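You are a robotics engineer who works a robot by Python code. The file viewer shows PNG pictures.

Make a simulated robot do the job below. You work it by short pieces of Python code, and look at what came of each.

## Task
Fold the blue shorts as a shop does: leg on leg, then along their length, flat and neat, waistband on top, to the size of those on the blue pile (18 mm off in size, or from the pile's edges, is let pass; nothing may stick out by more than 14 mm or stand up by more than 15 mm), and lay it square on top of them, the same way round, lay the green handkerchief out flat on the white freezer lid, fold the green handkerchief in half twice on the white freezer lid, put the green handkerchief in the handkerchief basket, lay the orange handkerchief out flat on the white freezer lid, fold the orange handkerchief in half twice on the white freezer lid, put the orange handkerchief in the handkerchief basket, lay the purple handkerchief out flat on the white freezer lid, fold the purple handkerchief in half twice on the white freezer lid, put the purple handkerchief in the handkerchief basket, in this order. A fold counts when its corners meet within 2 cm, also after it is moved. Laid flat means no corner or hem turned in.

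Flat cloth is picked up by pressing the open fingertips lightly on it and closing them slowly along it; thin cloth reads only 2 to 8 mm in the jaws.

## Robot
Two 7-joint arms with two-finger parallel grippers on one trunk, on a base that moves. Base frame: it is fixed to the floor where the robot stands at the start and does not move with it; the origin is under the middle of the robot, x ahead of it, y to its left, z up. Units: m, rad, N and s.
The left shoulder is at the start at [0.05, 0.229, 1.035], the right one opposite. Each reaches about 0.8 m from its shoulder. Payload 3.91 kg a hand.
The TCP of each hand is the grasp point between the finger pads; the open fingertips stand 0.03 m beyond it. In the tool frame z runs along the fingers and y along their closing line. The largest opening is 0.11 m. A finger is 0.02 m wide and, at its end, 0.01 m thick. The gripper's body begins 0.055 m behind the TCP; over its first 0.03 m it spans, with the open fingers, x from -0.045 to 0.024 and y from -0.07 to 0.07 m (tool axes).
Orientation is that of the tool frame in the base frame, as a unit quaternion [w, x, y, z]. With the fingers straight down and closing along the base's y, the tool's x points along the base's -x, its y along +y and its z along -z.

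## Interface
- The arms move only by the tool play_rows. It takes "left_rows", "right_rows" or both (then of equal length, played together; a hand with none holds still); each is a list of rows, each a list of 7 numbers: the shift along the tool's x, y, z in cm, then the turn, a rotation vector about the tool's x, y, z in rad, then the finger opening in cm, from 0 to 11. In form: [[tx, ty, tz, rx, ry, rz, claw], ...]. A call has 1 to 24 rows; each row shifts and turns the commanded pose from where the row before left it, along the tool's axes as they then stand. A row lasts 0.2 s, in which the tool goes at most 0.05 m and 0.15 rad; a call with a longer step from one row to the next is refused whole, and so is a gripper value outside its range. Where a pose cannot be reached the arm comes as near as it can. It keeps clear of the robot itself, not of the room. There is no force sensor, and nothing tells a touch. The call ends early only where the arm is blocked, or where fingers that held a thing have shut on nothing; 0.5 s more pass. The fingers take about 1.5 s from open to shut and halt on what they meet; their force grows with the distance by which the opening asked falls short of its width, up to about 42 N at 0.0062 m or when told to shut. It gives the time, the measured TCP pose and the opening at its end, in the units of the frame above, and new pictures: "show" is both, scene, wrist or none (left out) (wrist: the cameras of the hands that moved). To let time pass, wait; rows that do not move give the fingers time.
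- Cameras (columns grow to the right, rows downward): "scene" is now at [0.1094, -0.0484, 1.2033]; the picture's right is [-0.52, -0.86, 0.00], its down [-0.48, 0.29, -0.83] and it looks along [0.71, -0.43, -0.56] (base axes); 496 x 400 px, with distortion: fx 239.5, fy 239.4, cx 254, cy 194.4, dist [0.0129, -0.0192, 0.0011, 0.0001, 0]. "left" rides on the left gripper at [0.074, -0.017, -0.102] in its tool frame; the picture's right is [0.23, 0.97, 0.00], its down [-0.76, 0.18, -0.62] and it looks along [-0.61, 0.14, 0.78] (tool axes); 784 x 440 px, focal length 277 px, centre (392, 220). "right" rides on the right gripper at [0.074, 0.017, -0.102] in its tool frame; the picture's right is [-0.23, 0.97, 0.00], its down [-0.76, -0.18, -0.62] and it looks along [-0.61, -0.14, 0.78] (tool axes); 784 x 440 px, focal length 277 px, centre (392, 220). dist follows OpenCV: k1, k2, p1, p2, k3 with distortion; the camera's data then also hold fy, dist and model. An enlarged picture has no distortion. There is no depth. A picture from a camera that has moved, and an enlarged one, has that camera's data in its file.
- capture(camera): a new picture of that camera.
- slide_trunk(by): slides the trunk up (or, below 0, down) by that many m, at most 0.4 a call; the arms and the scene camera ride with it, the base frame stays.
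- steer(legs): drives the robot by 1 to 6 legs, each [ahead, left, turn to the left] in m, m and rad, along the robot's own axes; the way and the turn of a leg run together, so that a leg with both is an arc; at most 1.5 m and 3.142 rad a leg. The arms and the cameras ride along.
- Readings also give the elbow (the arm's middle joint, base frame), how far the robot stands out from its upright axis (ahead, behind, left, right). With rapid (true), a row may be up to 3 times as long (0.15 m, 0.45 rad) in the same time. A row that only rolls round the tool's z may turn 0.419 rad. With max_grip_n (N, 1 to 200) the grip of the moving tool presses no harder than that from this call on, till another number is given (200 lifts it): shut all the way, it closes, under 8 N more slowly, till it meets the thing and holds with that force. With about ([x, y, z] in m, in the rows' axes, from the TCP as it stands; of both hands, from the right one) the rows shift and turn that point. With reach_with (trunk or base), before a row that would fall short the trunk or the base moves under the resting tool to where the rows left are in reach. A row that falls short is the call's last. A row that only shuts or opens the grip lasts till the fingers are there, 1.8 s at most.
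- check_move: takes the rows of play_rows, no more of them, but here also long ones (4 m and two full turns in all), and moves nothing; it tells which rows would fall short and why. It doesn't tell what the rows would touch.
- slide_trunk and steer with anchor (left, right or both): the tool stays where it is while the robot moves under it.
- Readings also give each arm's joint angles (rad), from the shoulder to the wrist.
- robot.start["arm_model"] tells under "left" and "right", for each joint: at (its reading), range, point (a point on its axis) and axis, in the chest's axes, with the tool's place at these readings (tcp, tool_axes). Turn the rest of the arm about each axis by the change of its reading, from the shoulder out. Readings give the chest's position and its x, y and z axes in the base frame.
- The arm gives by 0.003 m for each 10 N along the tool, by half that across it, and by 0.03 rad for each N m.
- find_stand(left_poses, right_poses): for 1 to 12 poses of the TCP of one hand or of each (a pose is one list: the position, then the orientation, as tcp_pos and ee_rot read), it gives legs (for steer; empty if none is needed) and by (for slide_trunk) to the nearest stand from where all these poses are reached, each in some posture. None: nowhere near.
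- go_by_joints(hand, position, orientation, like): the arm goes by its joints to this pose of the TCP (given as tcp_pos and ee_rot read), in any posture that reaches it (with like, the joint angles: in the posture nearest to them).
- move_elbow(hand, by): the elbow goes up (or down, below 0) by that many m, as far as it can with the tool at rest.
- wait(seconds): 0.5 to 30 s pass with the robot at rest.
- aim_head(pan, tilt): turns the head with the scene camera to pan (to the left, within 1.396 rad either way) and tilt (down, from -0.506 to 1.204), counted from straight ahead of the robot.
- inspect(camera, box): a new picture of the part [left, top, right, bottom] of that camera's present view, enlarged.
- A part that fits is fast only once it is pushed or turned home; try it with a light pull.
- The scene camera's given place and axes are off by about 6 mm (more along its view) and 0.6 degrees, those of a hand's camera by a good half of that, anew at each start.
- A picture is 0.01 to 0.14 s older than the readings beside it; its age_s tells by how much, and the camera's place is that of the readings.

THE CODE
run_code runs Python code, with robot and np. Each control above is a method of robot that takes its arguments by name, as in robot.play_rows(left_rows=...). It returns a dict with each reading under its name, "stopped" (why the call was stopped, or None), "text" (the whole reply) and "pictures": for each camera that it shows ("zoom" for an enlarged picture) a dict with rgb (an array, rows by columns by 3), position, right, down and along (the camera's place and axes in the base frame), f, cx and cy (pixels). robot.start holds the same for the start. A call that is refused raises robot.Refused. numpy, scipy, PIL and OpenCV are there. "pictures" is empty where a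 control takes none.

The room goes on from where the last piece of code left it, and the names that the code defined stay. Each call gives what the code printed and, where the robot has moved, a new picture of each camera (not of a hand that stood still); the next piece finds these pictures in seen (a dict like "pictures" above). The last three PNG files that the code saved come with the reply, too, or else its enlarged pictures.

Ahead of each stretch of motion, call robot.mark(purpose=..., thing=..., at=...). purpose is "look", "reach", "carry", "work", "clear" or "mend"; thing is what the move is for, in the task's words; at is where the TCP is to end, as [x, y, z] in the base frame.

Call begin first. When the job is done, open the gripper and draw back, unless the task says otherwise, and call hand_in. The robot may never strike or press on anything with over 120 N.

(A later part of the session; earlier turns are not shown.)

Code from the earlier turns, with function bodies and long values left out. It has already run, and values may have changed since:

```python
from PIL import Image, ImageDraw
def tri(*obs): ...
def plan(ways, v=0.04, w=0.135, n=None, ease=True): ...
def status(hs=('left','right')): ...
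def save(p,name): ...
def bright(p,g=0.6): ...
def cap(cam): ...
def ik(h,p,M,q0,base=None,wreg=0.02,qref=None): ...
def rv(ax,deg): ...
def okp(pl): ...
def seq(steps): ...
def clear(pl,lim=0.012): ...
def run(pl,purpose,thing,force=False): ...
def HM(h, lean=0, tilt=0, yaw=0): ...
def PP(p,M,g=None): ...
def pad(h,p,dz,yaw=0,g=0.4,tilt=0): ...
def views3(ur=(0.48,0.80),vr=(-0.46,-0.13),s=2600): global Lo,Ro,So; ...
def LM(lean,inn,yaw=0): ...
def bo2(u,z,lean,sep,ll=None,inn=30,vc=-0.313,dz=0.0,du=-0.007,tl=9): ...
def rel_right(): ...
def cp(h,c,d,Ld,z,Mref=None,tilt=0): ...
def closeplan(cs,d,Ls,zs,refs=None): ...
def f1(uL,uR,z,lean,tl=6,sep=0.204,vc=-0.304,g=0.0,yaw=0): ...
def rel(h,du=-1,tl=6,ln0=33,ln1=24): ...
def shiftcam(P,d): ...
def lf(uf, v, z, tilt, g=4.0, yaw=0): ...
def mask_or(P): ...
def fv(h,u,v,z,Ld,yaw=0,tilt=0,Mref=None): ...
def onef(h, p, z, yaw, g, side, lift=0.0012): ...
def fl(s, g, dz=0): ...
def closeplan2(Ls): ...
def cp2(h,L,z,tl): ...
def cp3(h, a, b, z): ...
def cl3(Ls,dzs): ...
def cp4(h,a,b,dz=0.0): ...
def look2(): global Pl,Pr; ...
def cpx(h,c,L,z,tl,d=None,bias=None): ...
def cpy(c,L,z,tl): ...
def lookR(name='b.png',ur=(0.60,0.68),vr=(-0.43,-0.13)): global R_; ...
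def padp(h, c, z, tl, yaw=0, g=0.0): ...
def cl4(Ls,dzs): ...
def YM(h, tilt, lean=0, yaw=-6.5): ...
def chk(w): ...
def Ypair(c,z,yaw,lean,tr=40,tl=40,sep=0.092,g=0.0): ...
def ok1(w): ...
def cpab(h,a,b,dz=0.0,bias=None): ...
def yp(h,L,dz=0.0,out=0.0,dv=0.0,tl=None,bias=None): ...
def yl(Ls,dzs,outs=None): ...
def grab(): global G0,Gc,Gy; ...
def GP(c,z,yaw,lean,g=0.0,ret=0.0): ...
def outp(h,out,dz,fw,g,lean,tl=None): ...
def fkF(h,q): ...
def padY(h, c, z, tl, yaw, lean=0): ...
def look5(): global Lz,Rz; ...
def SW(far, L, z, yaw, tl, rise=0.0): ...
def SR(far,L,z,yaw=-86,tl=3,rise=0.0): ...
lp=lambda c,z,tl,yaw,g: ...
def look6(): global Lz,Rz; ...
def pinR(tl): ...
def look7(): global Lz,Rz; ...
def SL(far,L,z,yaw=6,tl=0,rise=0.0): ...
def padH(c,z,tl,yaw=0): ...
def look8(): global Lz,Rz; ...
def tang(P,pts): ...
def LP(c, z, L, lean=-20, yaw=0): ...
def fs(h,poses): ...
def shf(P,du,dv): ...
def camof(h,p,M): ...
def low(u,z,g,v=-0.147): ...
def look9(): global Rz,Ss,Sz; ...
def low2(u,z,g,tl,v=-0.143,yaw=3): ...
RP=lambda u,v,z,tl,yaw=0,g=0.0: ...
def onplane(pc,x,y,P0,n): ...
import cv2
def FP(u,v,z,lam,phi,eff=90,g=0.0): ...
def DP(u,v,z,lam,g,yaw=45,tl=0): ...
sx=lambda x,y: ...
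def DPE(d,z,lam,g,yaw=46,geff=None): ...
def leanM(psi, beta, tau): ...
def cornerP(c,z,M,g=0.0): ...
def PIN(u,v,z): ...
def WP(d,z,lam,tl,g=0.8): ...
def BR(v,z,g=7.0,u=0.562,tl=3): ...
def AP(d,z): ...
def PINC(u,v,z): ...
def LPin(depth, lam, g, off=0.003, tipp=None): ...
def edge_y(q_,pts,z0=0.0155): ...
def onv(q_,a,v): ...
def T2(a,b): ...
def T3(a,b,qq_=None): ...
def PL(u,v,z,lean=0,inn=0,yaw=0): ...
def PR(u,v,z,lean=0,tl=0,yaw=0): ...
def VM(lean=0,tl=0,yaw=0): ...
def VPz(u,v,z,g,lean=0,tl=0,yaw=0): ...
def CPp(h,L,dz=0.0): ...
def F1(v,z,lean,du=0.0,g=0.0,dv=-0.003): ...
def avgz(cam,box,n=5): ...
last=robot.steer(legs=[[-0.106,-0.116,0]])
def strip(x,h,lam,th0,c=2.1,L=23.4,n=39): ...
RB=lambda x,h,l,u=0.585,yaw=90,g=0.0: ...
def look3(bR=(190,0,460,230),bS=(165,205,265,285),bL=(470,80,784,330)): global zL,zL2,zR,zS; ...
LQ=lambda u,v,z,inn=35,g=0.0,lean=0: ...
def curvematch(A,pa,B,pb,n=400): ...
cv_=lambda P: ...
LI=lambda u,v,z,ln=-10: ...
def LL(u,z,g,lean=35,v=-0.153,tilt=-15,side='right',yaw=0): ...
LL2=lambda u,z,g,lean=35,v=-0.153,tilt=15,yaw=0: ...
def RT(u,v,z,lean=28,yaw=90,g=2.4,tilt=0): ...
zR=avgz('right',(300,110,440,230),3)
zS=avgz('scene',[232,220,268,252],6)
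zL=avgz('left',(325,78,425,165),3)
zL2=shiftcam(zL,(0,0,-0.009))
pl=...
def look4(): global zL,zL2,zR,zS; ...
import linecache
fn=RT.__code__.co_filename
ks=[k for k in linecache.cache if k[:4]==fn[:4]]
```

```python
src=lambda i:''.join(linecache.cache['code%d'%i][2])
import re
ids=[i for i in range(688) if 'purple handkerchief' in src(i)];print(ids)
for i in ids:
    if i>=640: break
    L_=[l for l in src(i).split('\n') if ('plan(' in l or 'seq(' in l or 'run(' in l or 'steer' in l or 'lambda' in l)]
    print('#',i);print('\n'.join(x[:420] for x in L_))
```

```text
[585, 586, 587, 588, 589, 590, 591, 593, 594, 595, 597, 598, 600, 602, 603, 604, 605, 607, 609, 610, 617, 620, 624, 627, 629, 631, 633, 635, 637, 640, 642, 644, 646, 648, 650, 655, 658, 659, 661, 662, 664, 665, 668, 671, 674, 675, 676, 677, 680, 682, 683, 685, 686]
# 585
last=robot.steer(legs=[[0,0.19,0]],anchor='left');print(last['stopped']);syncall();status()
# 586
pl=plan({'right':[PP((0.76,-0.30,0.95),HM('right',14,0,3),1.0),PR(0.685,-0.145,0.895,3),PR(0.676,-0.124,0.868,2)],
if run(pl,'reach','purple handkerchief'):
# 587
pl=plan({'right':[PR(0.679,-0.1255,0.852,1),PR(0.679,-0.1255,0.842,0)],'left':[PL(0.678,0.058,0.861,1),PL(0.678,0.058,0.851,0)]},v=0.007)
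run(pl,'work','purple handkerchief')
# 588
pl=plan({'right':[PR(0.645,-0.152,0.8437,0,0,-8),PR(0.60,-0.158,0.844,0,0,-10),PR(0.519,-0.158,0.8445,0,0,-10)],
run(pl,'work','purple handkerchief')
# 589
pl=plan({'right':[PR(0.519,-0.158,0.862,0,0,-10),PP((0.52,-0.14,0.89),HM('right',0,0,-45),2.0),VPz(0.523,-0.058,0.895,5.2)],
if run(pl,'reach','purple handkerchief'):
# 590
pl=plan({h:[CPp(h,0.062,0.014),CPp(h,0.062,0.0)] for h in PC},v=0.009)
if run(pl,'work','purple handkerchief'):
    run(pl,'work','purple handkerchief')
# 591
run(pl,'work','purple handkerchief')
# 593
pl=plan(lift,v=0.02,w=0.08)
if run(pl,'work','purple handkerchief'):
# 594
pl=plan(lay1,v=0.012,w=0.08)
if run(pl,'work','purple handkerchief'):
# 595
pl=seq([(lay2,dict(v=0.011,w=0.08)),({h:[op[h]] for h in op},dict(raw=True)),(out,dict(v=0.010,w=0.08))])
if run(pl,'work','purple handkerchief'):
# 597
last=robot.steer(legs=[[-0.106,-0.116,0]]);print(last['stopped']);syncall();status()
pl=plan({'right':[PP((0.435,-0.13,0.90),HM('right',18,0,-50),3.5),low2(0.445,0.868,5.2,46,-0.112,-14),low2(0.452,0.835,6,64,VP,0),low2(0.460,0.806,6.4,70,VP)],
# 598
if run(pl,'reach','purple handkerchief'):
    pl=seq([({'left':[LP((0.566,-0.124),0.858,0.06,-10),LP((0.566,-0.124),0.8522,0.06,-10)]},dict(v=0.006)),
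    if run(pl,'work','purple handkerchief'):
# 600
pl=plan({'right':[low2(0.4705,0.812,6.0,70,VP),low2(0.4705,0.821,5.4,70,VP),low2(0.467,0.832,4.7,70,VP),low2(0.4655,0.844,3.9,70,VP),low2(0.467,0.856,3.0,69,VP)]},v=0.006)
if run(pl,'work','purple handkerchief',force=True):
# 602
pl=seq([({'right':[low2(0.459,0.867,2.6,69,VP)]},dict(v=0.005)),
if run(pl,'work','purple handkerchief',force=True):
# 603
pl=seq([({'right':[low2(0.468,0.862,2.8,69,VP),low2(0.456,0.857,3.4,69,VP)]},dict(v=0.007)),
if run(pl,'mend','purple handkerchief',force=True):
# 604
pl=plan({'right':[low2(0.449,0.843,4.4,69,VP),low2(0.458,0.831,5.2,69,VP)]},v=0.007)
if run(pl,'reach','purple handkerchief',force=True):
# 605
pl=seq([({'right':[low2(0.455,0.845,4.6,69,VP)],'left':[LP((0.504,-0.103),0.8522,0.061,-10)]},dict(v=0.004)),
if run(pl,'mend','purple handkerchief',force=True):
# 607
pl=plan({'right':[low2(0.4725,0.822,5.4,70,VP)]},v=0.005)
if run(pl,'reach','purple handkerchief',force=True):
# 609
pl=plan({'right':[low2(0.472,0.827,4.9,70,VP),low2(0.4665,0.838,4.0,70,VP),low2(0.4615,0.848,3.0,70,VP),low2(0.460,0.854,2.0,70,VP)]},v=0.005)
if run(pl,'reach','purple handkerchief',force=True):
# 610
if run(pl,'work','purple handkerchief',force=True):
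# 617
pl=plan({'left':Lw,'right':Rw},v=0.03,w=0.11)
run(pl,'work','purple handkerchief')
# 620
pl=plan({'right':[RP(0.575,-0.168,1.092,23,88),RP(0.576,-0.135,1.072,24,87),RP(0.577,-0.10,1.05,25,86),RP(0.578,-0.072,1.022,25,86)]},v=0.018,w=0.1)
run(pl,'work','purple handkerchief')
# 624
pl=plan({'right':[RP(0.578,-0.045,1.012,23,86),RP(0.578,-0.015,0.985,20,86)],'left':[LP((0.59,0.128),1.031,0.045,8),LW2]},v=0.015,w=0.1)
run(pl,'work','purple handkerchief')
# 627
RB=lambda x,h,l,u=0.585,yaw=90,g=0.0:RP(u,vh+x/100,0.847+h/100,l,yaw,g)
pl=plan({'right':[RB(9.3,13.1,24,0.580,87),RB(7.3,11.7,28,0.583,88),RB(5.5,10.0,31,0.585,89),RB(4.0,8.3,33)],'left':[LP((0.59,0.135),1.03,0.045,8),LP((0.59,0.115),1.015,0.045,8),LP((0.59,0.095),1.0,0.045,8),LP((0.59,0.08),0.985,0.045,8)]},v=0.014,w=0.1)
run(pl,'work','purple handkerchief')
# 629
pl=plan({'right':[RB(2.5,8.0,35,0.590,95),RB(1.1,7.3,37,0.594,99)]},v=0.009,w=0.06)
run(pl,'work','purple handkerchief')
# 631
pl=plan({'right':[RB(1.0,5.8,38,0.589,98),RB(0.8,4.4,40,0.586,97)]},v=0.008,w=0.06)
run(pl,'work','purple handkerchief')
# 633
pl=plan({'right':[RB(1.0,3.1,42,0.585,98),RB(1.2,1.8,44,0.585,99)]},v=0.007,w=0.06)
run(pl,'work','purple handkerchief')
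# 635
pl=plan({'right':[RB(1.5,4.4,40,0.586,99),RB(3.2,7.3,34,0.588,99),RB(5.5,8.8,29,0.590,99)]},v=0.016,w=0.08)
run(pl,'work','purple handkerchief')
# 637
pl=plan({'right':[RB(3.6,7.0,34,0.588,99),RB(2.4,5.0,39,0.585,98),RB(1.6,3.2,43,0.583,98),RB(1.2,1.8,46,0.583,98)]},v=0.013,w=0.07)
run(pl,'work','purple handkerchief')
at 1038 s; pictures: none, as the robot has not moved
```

```python
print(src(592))
ids3=[i for i in range(0,560) if 'orange handkerchief' in src(i) or 'green handkerchief' in src(i)];print(ids3)
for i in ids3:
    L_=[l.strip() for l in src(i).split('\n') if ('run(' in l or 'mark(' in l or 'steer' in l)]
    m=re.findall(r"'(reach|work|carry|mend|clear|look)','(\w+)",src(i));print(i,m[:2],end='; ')
```

```text
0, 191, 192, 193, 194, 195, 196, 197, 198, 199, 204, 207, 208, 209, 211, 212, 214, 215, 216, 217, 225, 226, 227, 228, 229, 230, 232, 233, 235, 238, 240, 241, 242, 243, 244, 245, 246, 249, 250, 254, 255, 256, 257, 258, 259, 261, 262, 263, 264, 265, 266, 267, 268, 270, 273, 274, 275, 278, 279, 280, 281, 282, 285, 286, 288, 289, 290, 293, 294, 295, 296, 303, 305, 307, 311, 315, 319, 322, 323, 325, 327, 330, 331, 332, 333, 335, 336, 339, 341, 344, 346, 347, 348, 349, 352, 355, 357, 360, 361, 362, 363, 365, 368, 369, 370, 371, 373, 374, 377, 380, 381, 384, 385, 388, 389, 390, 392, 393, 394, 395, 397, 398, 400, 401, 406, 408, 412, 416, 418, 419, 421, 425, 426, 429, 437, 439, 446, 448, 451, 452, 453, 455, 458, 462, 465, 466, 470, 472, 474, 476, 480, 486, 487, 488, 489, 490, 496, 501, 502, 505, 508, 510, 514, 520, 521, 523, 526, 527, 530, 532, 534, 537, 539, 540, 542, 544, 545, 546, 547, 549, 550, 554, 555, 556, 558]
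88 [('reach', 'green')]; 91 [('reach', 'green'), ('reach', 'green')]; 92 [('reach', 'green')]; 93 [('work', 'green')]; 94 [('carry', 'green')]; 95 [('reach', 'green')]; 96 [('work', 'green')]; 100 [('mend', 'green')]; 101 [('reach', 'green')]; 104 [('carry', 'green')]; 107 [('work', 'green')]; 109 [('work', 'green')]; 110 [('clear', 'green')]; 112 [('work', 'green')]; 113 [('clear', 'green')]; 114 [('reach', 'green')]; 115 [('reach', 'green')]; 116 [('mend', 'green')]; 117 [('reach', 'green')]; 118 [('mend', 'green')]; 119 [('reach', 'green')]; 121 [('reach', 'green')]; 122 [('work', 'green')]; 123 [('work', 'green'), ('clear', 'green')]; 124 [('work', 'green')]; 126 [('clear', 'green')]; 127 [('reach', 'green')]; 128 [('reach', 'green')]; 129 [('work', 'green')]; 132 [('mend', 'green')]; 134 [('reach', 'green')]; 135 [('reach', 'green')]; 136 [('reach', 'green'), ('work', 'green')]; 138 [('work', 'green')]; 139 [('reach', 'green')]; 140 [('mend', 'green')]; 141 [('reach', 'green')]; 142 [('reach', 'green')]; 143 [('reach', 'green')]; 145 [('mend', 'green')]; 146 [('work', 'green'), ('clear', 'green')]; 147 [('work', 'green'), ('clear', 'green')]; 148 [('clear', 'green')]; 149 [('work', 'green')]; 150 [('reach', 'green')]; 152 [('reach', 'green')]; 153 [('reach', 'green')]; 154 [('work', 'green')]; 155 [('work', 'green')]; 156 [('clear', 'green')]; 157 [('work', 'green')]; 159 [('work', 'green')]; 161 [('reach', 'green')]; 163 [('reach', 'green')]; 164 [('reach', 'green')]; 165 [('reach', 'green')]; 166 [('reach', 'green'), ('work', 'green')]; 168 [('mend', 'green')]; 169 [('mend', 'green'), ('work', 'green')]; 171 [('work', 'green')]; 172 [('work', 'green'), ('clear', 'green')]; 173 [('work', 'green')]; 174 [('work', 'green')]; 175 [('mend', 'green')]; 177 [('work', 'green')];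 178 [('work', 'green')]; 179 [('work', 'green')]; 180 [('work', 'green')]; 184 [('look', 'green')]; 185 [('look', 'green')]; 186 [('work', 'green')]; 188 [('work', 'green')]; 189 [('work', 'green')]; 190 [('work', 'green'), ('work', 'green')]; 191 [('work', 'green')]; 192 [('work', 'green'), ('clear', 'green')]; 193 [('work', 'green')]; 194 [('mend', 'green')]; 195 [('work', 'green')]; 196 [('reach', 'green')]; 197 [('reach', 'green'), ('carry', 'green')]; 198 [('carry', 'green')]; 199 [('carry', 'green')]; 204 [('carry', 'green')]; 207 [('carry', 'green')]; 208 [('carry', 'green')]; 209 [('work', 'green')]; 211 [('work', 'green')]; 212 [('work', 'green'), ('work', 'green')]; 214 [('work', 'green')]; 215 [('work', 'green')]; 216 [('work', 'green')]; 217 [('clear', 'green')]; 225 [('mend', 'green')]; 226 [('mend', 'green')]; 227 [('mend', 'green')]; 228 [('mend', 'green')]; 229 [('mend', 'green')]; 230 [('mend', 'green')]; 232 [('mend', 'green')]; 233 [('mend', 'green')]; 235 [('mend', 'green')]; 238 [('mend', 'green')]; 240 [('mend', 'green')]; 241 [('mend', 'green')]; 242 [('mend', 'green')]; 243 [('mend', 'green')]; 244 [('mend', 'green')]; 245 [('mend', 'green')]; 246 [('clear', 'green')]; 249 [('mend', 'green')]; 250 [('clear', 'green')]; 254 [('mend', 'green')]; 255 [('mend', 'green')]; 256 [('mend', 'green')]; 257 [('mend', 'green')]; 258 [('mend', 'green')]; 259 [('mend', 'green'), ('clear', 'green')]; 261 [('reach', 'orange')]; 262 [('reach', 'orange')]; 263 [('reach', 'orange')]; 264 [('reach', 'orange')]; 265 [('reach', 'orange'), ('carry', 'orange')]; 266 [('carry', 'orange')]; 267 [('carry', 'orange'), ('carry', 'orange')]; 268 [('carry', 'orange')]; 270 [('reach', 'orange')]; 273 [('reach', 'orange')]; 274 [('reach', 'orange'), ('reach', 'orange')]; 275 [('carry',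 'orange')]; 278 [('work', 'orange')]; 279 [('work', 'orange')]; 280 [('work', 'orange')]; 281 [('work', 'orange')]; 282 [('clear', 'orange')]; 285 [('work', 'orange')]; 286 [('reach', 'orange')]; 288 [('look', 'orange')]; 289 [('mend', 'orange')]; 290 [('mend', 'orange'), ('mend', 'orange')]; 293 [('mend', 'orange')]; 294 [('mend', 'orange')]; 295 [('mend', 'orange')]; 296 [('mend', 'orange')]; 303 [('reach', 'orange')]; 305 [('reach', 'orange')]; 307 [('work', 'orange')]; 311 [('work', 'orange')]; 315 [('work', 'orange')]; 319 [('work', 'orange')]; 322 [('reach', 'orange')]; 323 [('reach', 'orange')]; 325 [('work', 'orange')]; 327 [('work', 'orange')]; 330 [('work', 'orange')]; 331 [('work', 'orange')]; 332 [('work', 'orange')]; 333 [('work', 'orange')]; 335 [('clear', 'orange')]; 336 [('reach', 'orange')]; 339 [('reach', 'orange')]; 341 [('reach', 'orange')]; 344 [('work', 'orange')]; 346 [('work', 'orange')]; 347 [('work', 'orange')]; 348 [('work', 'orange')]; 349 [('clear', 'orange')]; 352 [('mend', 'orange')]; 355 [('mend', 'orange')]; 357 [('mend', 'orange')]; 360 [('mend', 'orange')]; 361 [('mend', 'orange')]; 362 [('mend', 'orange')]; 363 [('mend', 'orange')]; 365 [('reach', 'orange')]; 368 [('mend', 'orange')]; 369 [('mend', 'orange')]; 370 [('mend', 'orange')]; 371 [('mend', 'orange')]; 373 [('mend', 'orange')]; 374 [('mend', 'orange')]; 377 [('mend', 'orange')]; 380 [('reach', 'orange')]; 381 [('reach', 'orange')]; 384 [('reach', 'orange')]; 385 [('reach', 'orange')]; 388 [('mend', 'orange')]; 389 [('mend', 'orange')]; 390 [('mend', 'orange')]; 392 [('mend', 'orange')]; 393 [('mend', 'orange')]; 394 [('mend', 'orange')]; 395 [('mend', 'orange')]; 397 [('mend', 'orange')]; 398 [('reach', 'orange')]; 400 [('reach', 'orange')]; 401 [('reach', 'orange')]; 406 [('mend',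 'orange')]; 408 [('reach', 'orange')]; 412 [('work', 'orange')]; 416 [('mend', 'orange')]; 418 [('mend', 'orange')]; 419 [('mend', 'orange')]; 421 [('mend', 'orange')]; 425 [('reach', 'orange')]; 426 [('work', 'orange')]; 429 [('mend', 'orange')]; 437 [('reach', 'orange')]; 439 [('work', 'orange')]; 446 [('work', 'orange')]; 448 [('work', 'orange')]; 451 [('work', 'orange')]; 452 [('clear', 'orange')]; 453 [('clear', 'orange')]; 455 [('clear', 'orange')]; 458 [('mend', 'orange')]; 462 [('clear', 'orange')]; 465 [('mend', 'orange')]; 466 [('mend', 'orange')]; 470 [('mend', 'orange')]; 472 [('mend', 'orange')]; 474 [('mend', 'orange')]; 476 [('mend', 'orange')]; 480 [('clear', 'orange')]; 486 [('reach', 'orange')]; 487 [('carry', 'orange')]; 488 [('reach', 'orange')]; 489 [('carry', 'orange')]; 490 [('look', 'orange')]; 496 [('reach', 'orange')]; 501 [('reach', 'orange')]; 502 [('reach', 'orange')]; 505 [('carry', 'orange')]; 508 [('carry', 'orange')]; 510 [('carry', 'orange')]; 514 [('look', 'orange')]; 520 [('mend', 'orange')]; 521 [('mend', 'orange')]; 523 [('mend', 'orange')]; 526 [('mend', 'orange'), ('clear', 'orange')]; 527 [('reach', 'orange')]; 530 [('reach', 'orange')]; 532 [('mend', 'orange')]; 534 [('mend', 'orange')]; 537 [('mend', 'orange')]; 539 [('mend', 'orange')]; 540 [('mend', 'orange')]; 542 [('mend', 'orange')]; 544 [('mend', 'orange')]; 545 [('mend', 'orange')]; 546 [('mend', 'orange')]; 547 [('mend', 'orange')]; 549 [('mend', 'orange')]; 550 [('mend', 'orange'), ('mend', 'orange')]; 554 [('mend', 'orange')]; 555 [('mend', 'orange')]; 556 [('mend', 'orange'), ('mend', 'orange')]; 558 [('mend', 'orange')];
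at 1038 s; pictures: none, as the robot has not moved
```

```python
pl=plan({'right':[RT(0.621,-0.182,0.860),RT(0.612,-0.215,0.874,38,94,2.2),RT(0.598,-0.238,0.858,46,98,2.0)]},v=0.015,w=0.1)
run(pl,'mend','purple handkerchief')
zR=avgz('right',(310,60,480,230),3);save(bright(zR,0.5),'b.png')
zS=avgz('scene',[236,222,276,256],6);Image.fromarray(cv2.resize(bright(zS,0.5)['rgb'],None,fx=2,fy=2,interpolation=cv2.INTER_CUBIC)).save('a.png')
zL=avgz('left',(325,60,445,165),3);save(bright(zL,0.45),'c.png');zL2=shiftcam(zL,(0,0,-0.009))
```

```text
ok 7 {'hands': 0.063}
right pos [ 0.5995 -0.2457  0.8925] err mm [ 0.4  0.6 -0. ] rot err 0.005 gap 0.0215 q [1.152, 0.483, -1.484, 1.101, -1.026, 1.033, -2.993] elb [ 0.3749 -0.5365  1.107 ]
base [ 0.0685 -0.1812] -0.007 chest z 1.2214 out [0.6, 0.3, 0.5, 0.42] t 1040.3
at 1040 s; pictures: scene, right, b.png, a.png, c.png
```

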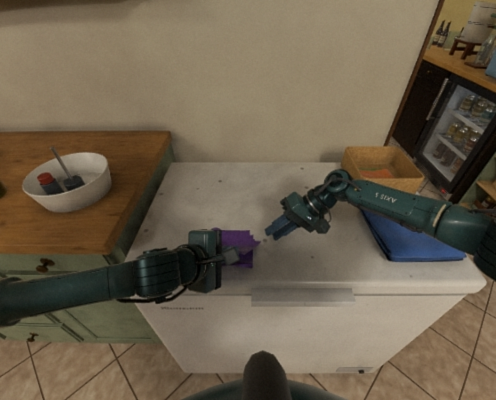

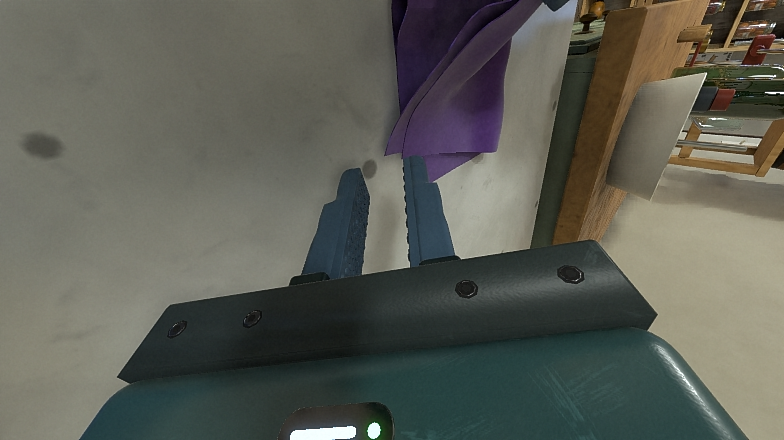

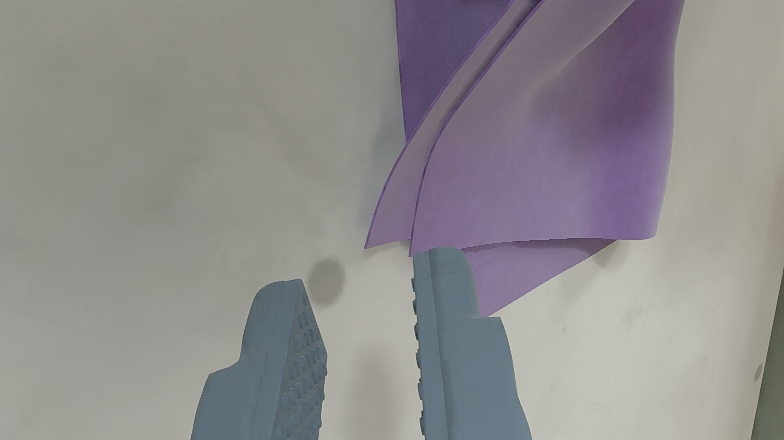

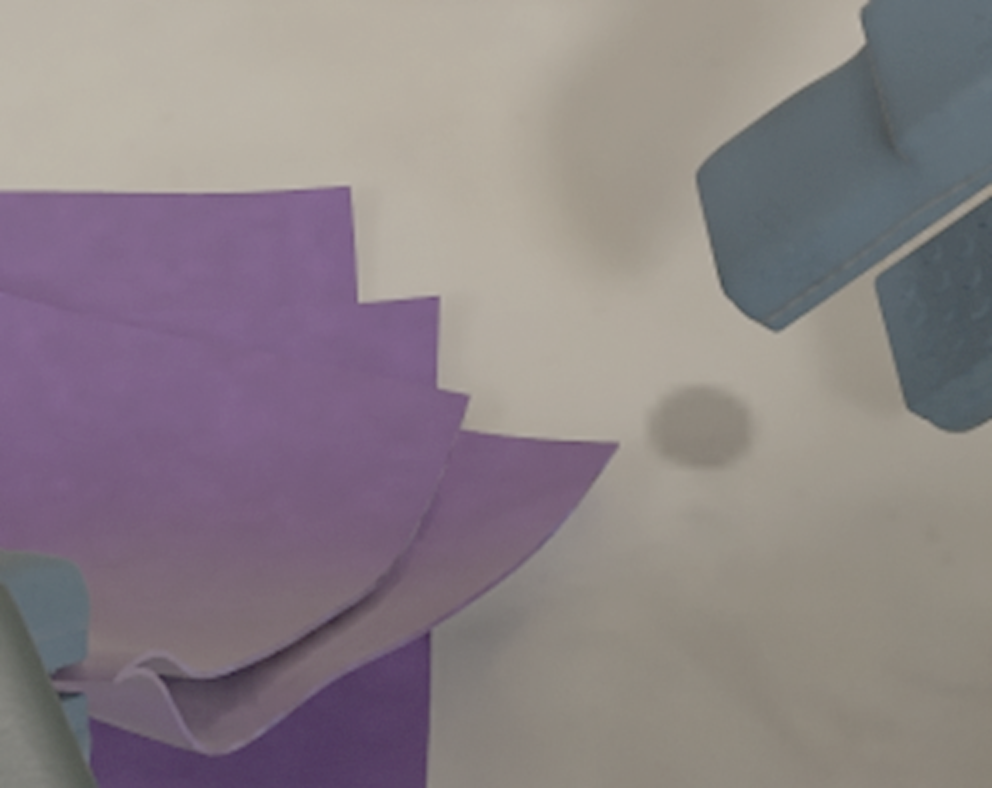

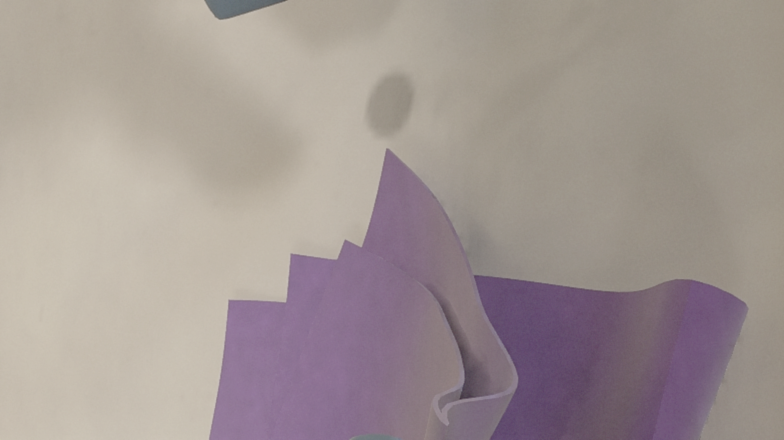

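```python
h3R=[(366,248),(372,225),(382,195),(395,165),(408,143),(430,110),(460,70),(490,28),(510,2)]
h3S=np.array([(619,443),(585,490),(540,545),(480,595),(430,630),(370,660),(320,692),(270,735),(215,755)])/2
h3L=[(387,149),(410,167),(435,193),(455,225),(468,255),(477,285),(490,320),(508,355),(517,382)]
print(curvematch(zR,h3R,zS,h3S).round(4));print(curvematch(zL2,h3L,zR,h3R).round(4))
print('far edge/4 hem',tri((zR,411,239),(zS,461/2,430/2)),'c4',tri((zR,410,256),(zS,470/2,396/2)))
h4R=[(410,256),(415,215),(422,175),(436,138),(460,103),(490,65),(520,28)]
h4S=np.array([(470,396),(450,455),(425,520),(395,570),(350,608),(290,645),(230,675),(190,675)])/2
print(curvematch(zR,h4R,zS,h4S).round(4))
```

```text
[[ 0.5949 -0.2029  0.8495  0.0007]
 [ 0.5898 -0.2016  0.852   0.    ]
 [ 0.5835 -0.1982  0.8532  0.    ]
 [ 0.5772 -0.1948  0.8553  0.    ]
 [ 0.5725 -0.1933  0.8587  0.    ]
 [ 0.566  -0.1902  0.8635  0.    ]
 [ 0.5584 -0.1878  0.8707  0.    ]
 [ 0.5513 -0.1847  0.8766  0.    ]
 [ 0.5472 -0.1831  0.8805  0.    ]]
[[ 0.596  -0.2012  0.8482  0.    ]
 [ 0.5878 -0.1974  0.8497  0.    ]
 [ 0.5784 -0.192   0.8522  0.    ]
 [ 0.5661 -0.1845  0.8596  0.    ]
 [ 0.5567 -0.1781  0.8662  0.    ]
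 [ 0.5524 -0.1731  0.8678  0.    ]
 [ 0.5483 -0.1676  0.8685  0.0004]
 [ 0.5486 -0.1628  0.863   0.0016]
 [ 0.5485 -0.1588  0.8598  0.0021]]
far edge/4 hem (array([ 0.5993, -0.1843,  0.8466]), [0.0007, 0.0007]) c4 (array([ 0.6037, -0.1855,  0.8469]), [0.0005, 0.0005])
[[ 0.6037 -0.1855  0.8469  0.0005]
 [ 0.5935 -0.1832  0.8485  0.    ]
 [ 0.5839 -0.1806  0.8499  0.    ]
 [ 0.5755 -0.1778  0.8532  0.    ]
 [ 0.5675 -0.1764  0.8604  0.    ]
 [ 0.5598 -0.1746  0.8683  0.    ]
 [ 0.553  -0.1733  0.8756  0.    ]]
at 1040 s; pictures: none, as the robot has not moved
```

```python
Lw=[LL2(0.54,0.96,0,34,-0.115,32),LL2(0.57,1.05,0,20,-0.11,38),LL2(0.60,1.15,0,10,-0.11,42)]
Rw=[PP((0.60,-0.27,0.91),HM('right',36,8,78),2.4),PP((0.60,-0.30,0.98),rv([1,0,0],52)@HM('right',0,0,38),2.8),PP((0.60,-0.31,1.04),HM('right',0,60),3.0)]
pl=plan({'left':Lw,'right':Rw},v=0.028,w=0.12)
print(okp(pl),clear(pl),len(pl['left']))
for h,Ws in (('left',Lw),('right',Rw)):
    q=np.array(last[h+'_joint angles'])
    for p_ in Ws:
        q,e1,e2,el=ik(h,p_[0],p_[1],q);print(h,np.round(q,2),round(e1,4),round(e2,3),np.round(el,2),np.round(p_[1][:,2],2))
```

```text
ok {'hands': 0.126} 15
left [ 1.06  0.88 -1.33  2.11 -2.25  0.87 -0.43] 0.0 0.0 [0.31 0.27 1.12] [ 0.47 -0.53 -0.7 ]
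left [ 1.22  0.81 -1.12  1.87 -1.63  1.09 -0.71] 0.0 0.0 [0.34 0.26 1.15] [ 0.27 -0.62 -0.74]
left [ 1.42  0.66 -1.02  1.55 -1.34  1.37 -0.76] 0.0 0.0 [0.37 0.22 1.19] [ 0.13 -0.67 -0.73]
right [ 1.31  0.63 -1.59  1.32 -1.15  1.   -2.5 ] 0.0 0.0 [ 0.37 -0.58  1.15] [-0.02  0.6  -0.8 ]
right [ 1.33  0.79 -1.53  1.36 -0.82  1.03 -2.  ] 0.0 0.0 [ 0.34 -0.62  1.17] [ 0.    0.79 -0.62]
right [ 1.42  0.85 -1.56  1.37 -0.61  1.06 -1.41] 0.0 0.0 [ 0.33 -0.63  1.19] [ 0.    0.87 -0.5 ]
at 1040 s; pictures: scene
```

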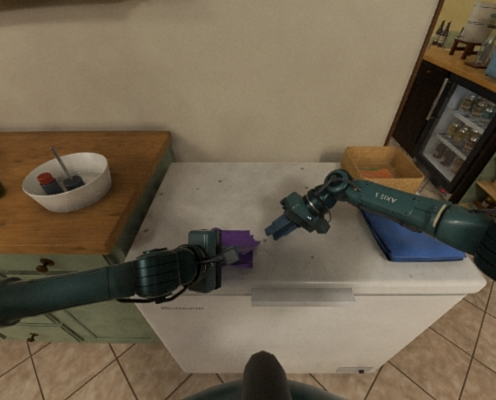

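```python
pl=plan({'left':Lw,'right':Rw},v=0.024,w=0.11)
run(pl,'mend','purple handkerchief')
last=robot.wait(seconds=0.8)
look3(bR=(200,0,560,260),bS=(170,100,320,270),bL=(200,0,600,300))
```

```text
ok 17 {'hands': 0.125}
left pos [ 0.5954 -0.0902  1.1808] err mm [-0.7 -0.3 -0.2] rot err 0.002 gap 0.0017 q [1.503, 0.696, -1.157, 1.552, -1.258, 1.285, -0.78] elb [0.3689 0.2325 1.2131]
right pos [ 0.5995 -0.3348  1.0542] err mm [-0.5  1.2 -0.8] rot err 0.005 gap 0.0304 q [1.401, 0.848, -1.541, 1.367, -0.621, 1.066, -1.41] elb [ 0.3309 -0.6288  1.1848]
base [ 0.0684 -0.1811] -0.007 chest z 1.2217 out [0.59, 0.3, 0.49, 0.51] t 1044.1
at 1046 s; pictures: scene, right, left, b.png, a.png, c.png
```

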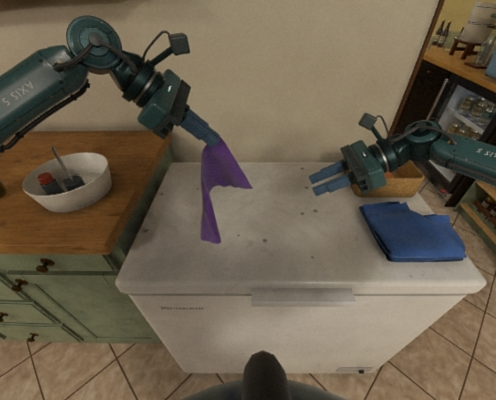

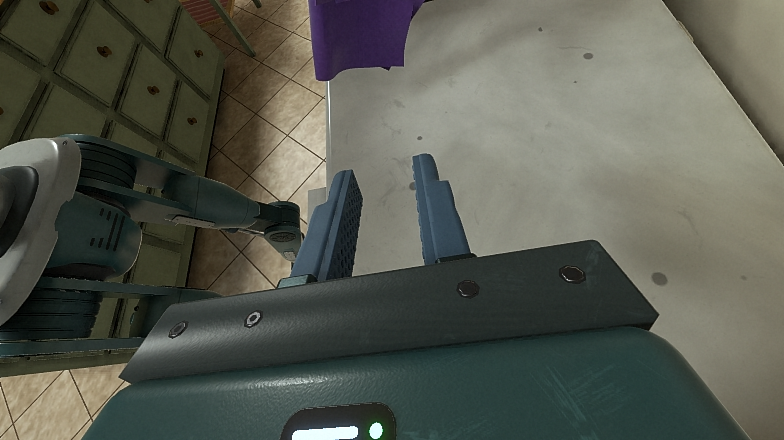

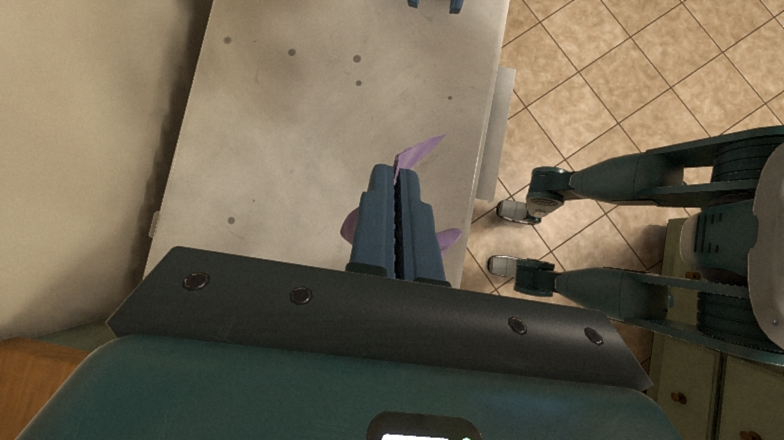

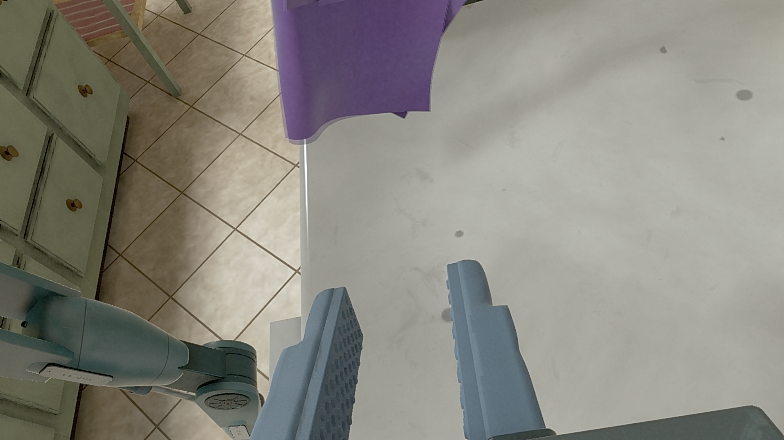

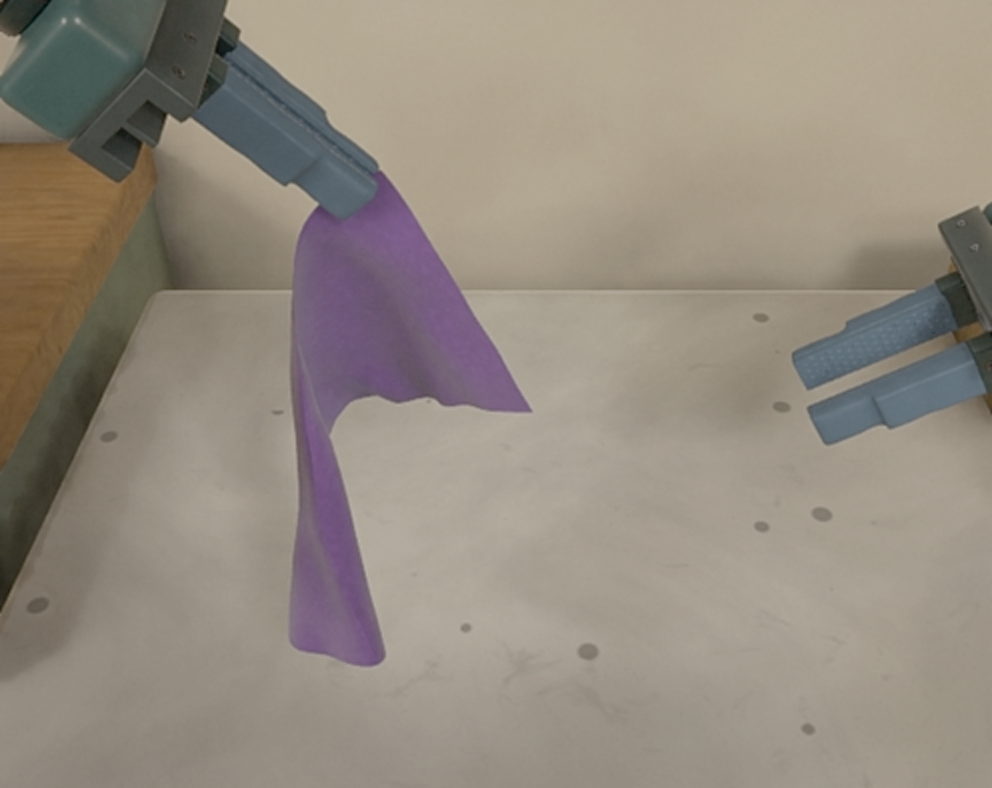

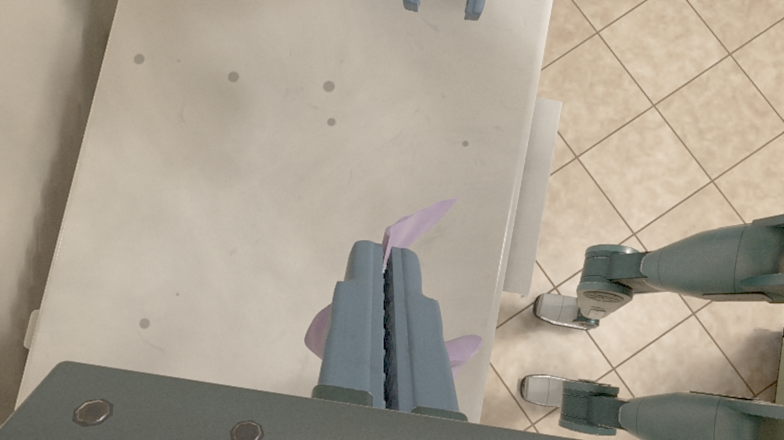

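```python
zL=avgz('left',(380,120,460,190),4);save(bright(zL,0.55),'c.png');zL2=shiftcam(zL,(0,0,-0.009))
zS=avgz('scene',[208,140,262,196],6);Image.fromarray(cv2.resize(bright(zS,0.5)['rgb'],None,fx=2,fy=2,interpolation=cv2.INTER_CUBIC)).save('a.png')
zR=avgz('right',(295,0,435,100),3);save(bright(zR,0.5),'b.png')
```

```text
at 1046 s; pictures: c.png, a.png, b.png
```

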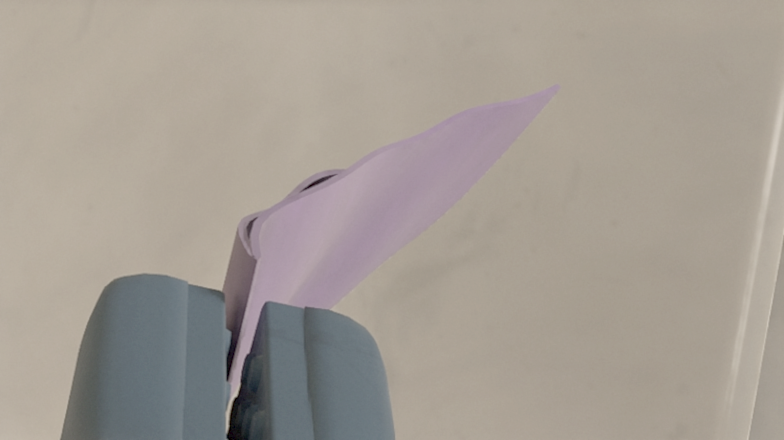

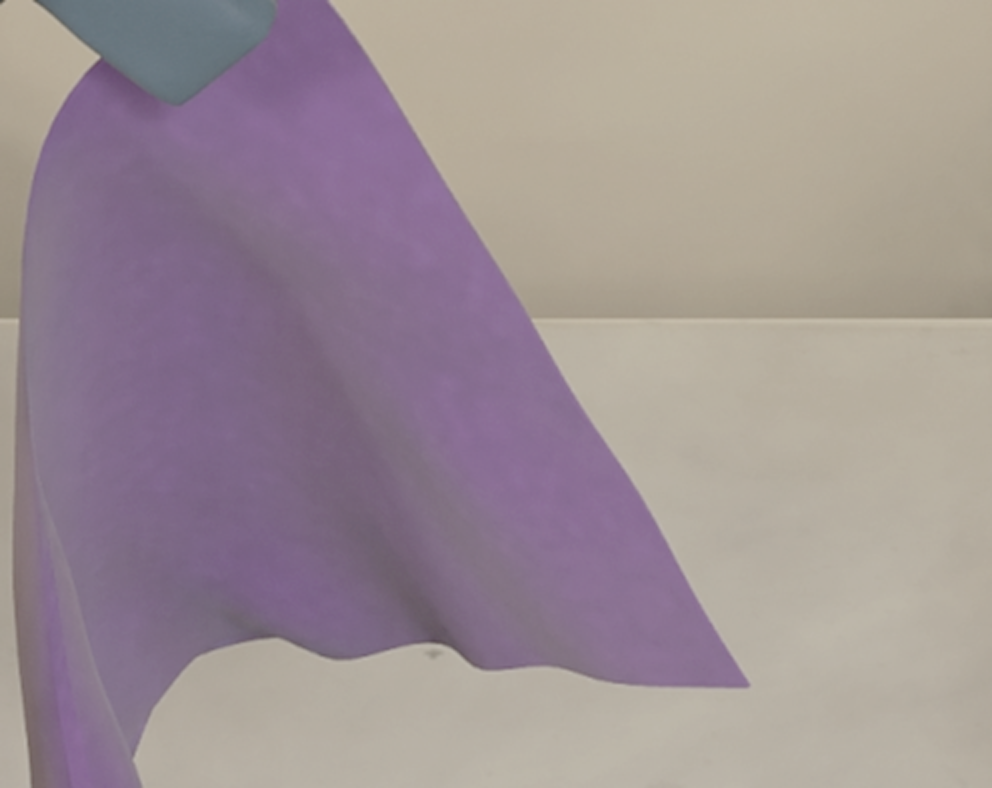

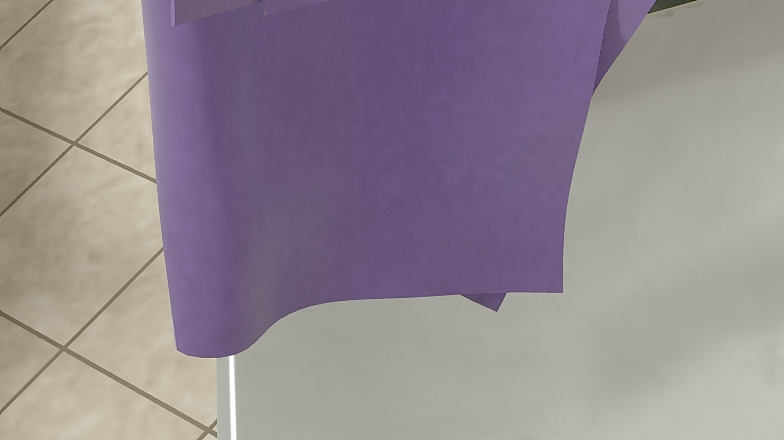

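```python
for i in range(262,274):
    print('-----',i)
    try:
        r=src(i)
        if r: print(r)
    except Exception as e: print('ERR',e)
status()
S=cap('scene');Lc=cap('left');Rc=cap('right')
Image.fromarray(cv2.resize(bright(S)['rgb'],None,fx=2,fy=2,interpolation=cv2.INTER_CUBIC)).save('a.png');save(bright(Lc,0.5),'b.png');save(bright(Rc),'c.png')
```

```text
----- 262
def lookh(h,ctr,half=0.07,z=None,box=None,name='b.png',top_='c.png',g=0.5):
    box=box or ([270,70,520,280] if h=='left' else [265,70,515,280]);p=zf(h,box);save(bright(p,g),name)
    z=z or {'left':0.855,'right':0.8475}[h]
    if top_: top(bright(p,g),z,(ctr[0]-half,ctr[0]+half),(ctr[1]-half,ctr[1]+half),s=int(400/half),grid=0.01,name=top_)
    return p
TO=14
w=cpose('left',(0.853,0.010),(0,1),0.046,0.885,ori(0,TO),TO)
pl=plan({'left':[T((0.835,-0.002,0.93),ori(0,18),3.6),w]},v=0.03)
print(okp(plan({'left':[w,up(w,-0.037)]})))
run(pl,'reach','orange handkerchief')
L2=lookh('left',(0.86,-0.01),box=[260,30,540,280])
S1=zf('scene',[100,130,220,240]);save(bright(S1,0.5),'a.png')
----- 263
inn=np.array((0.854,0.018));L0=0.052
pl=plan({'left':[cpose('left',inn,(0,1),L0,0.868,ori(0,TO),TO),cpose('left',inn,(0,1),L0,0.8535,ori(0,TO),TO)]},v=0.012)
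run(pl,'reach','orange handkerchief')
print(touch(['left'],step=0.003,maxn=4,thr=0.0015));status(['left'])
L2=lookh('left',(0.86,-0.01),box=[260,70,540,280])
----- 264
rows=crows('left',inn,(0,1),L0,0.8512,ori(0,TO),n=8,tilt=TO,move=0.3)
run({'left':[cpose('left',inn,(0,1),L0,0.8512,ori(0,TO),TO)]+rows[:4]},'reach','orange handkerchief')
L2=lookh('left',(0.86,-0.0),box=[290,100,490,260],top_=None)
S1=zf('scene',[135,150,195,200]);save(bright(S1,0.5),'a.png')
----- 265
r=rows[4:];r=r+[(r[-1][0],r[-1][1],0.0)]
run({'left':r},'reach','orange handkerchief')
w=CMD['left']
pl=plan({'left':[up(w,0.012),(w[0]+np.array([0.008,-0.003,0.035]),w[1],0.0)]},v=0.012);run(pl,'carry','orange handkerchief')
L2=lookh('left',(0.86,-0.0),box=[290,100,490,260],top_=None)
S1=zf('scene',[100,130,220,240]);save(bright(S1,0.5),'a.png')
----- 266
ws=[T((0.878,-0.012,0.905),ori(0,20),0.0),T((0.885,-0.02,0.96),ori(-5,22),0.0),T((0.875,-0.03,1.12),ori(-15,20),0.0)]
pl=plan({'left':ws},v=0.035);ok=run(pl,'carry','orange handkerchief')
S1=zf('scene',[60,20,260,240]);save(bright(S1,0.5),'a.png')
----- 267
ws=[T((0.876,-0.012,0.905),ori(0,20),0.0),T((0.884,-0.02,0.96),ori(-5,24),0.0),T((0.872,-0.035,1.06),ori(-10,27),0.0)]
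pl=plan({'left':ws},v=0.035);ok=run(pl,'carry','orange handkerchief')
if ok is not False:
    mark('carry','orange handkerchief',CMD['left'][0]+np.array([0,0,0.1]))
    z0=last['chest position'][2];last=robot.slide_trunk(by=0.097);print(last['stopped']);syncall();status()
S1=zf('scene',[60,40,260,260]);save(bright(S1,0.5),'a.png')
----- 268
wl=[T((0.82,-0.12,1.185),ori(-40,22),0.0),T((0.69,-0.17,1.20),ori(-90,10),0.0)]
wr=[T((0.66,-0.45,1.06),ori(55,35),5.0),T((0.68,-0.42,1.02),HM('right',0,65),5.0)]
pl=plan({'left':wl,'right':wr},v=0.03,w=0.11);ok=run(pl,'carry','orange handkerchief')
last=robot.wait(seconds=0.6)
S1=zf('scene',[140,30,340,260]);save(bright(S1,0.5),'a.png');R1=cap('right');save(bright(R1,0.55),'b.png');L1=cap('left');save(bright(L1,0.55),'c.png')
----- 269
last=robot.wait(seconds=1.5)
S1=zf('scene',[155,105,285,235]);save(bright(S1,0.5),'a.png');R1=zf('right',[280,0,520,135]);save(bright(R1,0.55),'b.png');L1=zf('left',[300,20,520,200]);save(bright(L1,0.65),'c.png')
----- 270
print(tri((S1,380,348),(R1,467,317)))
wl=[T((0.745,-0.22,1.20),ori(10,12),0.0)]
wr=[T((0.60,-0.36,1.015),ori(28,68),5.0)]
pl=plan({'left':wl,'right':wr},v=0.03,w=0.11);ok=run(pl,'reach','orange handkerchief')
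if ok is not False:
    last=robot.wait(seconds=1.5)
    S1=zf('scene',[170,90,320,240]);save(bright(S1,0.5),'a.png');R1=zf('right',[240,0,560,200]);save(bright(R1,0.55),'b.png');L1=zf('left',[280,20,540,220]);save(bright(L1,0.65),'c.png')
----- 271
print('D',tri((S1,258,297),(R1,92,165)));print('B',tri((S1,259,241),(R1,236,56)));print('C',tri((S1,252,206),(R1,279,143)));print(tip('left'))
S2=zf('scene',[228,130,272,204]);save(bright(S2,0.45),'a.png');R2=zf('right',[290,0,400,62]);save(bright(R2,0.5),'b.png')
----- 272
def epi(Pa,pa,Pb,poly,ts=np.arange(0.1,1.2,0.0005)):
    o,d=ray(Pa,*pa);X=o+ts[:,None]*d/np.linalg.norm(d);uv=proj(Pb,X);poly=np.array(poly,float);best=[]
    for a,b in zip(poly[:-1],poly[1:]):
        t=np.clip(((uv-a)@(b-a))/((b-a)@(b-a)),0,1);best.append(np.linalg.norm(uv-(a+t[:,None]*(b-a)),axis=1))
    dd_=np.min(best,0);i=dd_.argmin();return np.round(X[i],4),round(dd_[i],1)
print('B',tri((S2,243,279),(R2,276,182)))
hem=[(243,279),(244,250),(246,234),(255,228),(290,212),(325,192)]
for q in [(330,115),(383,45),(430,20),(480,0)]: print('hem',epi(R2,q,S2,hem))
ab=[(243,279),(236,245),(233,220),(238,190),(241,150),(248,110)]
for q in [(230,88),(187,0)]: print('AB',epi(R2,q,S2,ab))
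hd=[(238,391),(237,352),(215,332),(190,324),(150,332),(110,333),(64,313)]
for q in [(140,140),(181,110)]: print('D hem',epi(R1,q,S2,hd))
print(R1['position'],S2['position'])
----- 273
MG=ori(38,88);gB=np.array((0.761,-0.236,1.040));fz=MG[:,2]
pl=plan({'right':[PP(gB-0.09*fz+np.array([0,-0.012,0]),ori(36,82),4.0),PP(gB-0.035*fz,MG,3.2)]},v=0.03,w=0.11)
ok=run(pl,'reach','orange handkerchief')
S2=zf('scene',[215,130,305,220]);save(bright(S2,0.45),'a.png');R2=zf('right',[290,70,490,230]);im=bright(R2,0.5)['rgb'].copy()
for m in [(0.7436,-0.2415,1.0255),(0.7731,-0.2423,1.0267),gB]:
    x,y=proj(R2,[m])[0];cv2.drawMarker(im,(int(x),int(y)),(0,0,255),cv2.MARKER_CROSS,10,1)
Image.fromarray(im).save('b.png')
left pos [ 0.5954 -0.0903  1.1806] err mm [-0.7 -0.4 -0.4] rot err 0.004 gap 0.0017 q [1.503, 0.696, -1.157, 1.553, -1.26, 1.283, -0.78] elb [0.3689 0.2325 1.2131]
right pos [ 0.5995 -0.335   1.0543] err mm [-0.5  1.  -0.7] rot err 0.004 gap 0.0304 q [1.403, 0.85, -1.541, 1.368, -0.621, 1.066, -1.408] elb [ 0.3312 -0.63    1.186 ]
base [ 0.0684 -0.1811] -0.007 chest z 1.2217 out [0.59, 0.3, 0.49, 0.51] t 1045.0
at 1046 s; pictures: a.png, b.png, c.png
```

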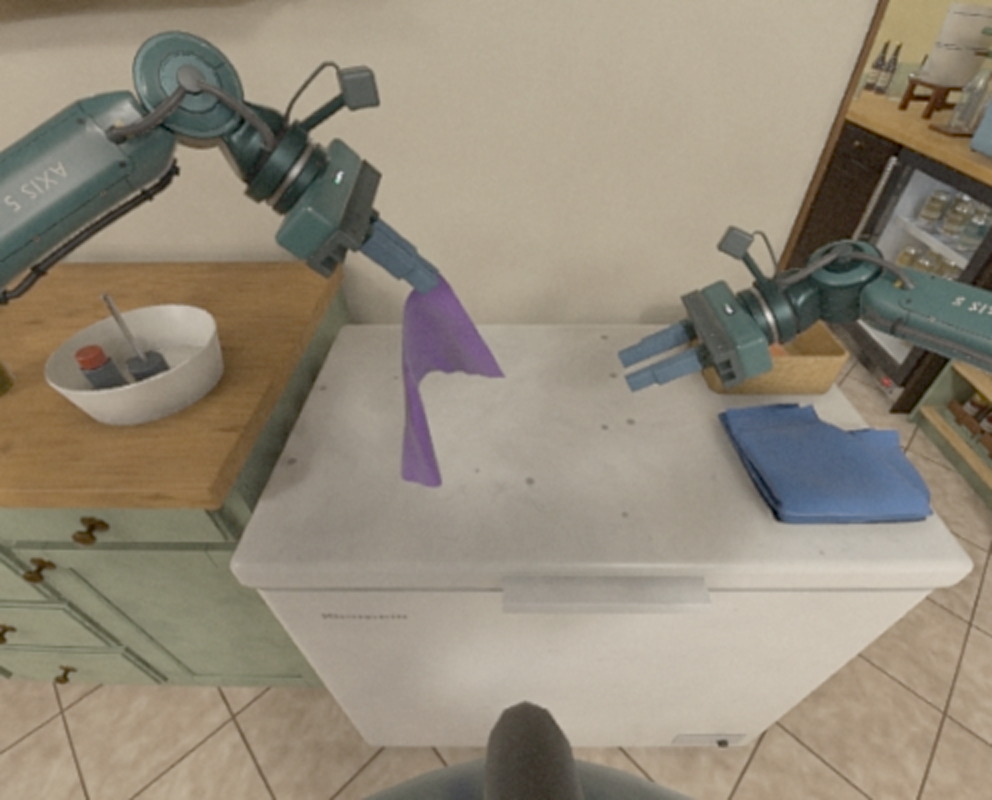

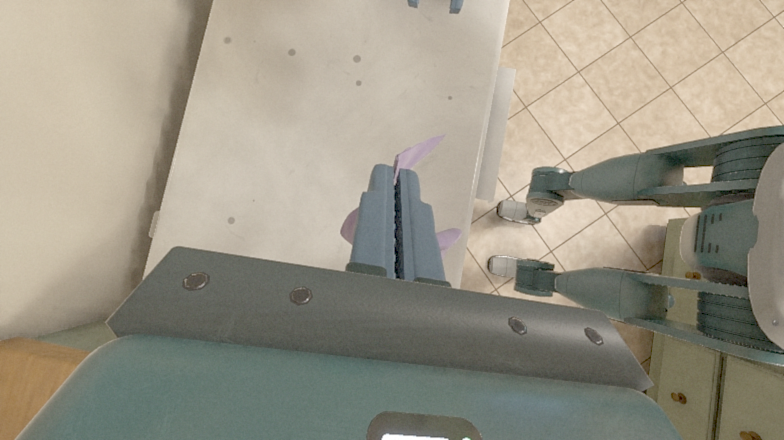

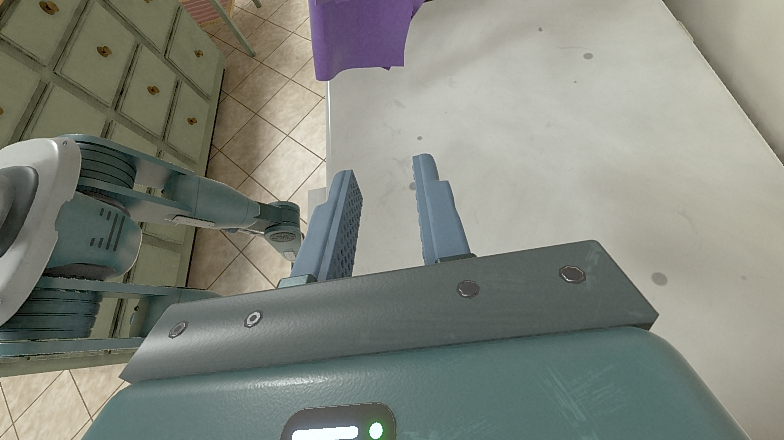

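```python
zS=avgz('scene',(195,125,275,205),4);save(bright(zS,0.5),'a.png')
zL=avgz('left',(360,110,480,200),3);save(bright(zL,0.7),'b.png');zL2=shiftcam(zL,(0,0,-0.009))
zR=avgz('right',(290,0,450,100),3);save(bright(zR,0.6),'c.png')
print(zS['rgb'].shape,zL['rgb'].shape,zR['rgb'].shape)
```

```text
(394, 496, 3) (440, 784, 3) (440, 784, 3)
at 1046 s; pictures: a.png, b.png, c.png
```

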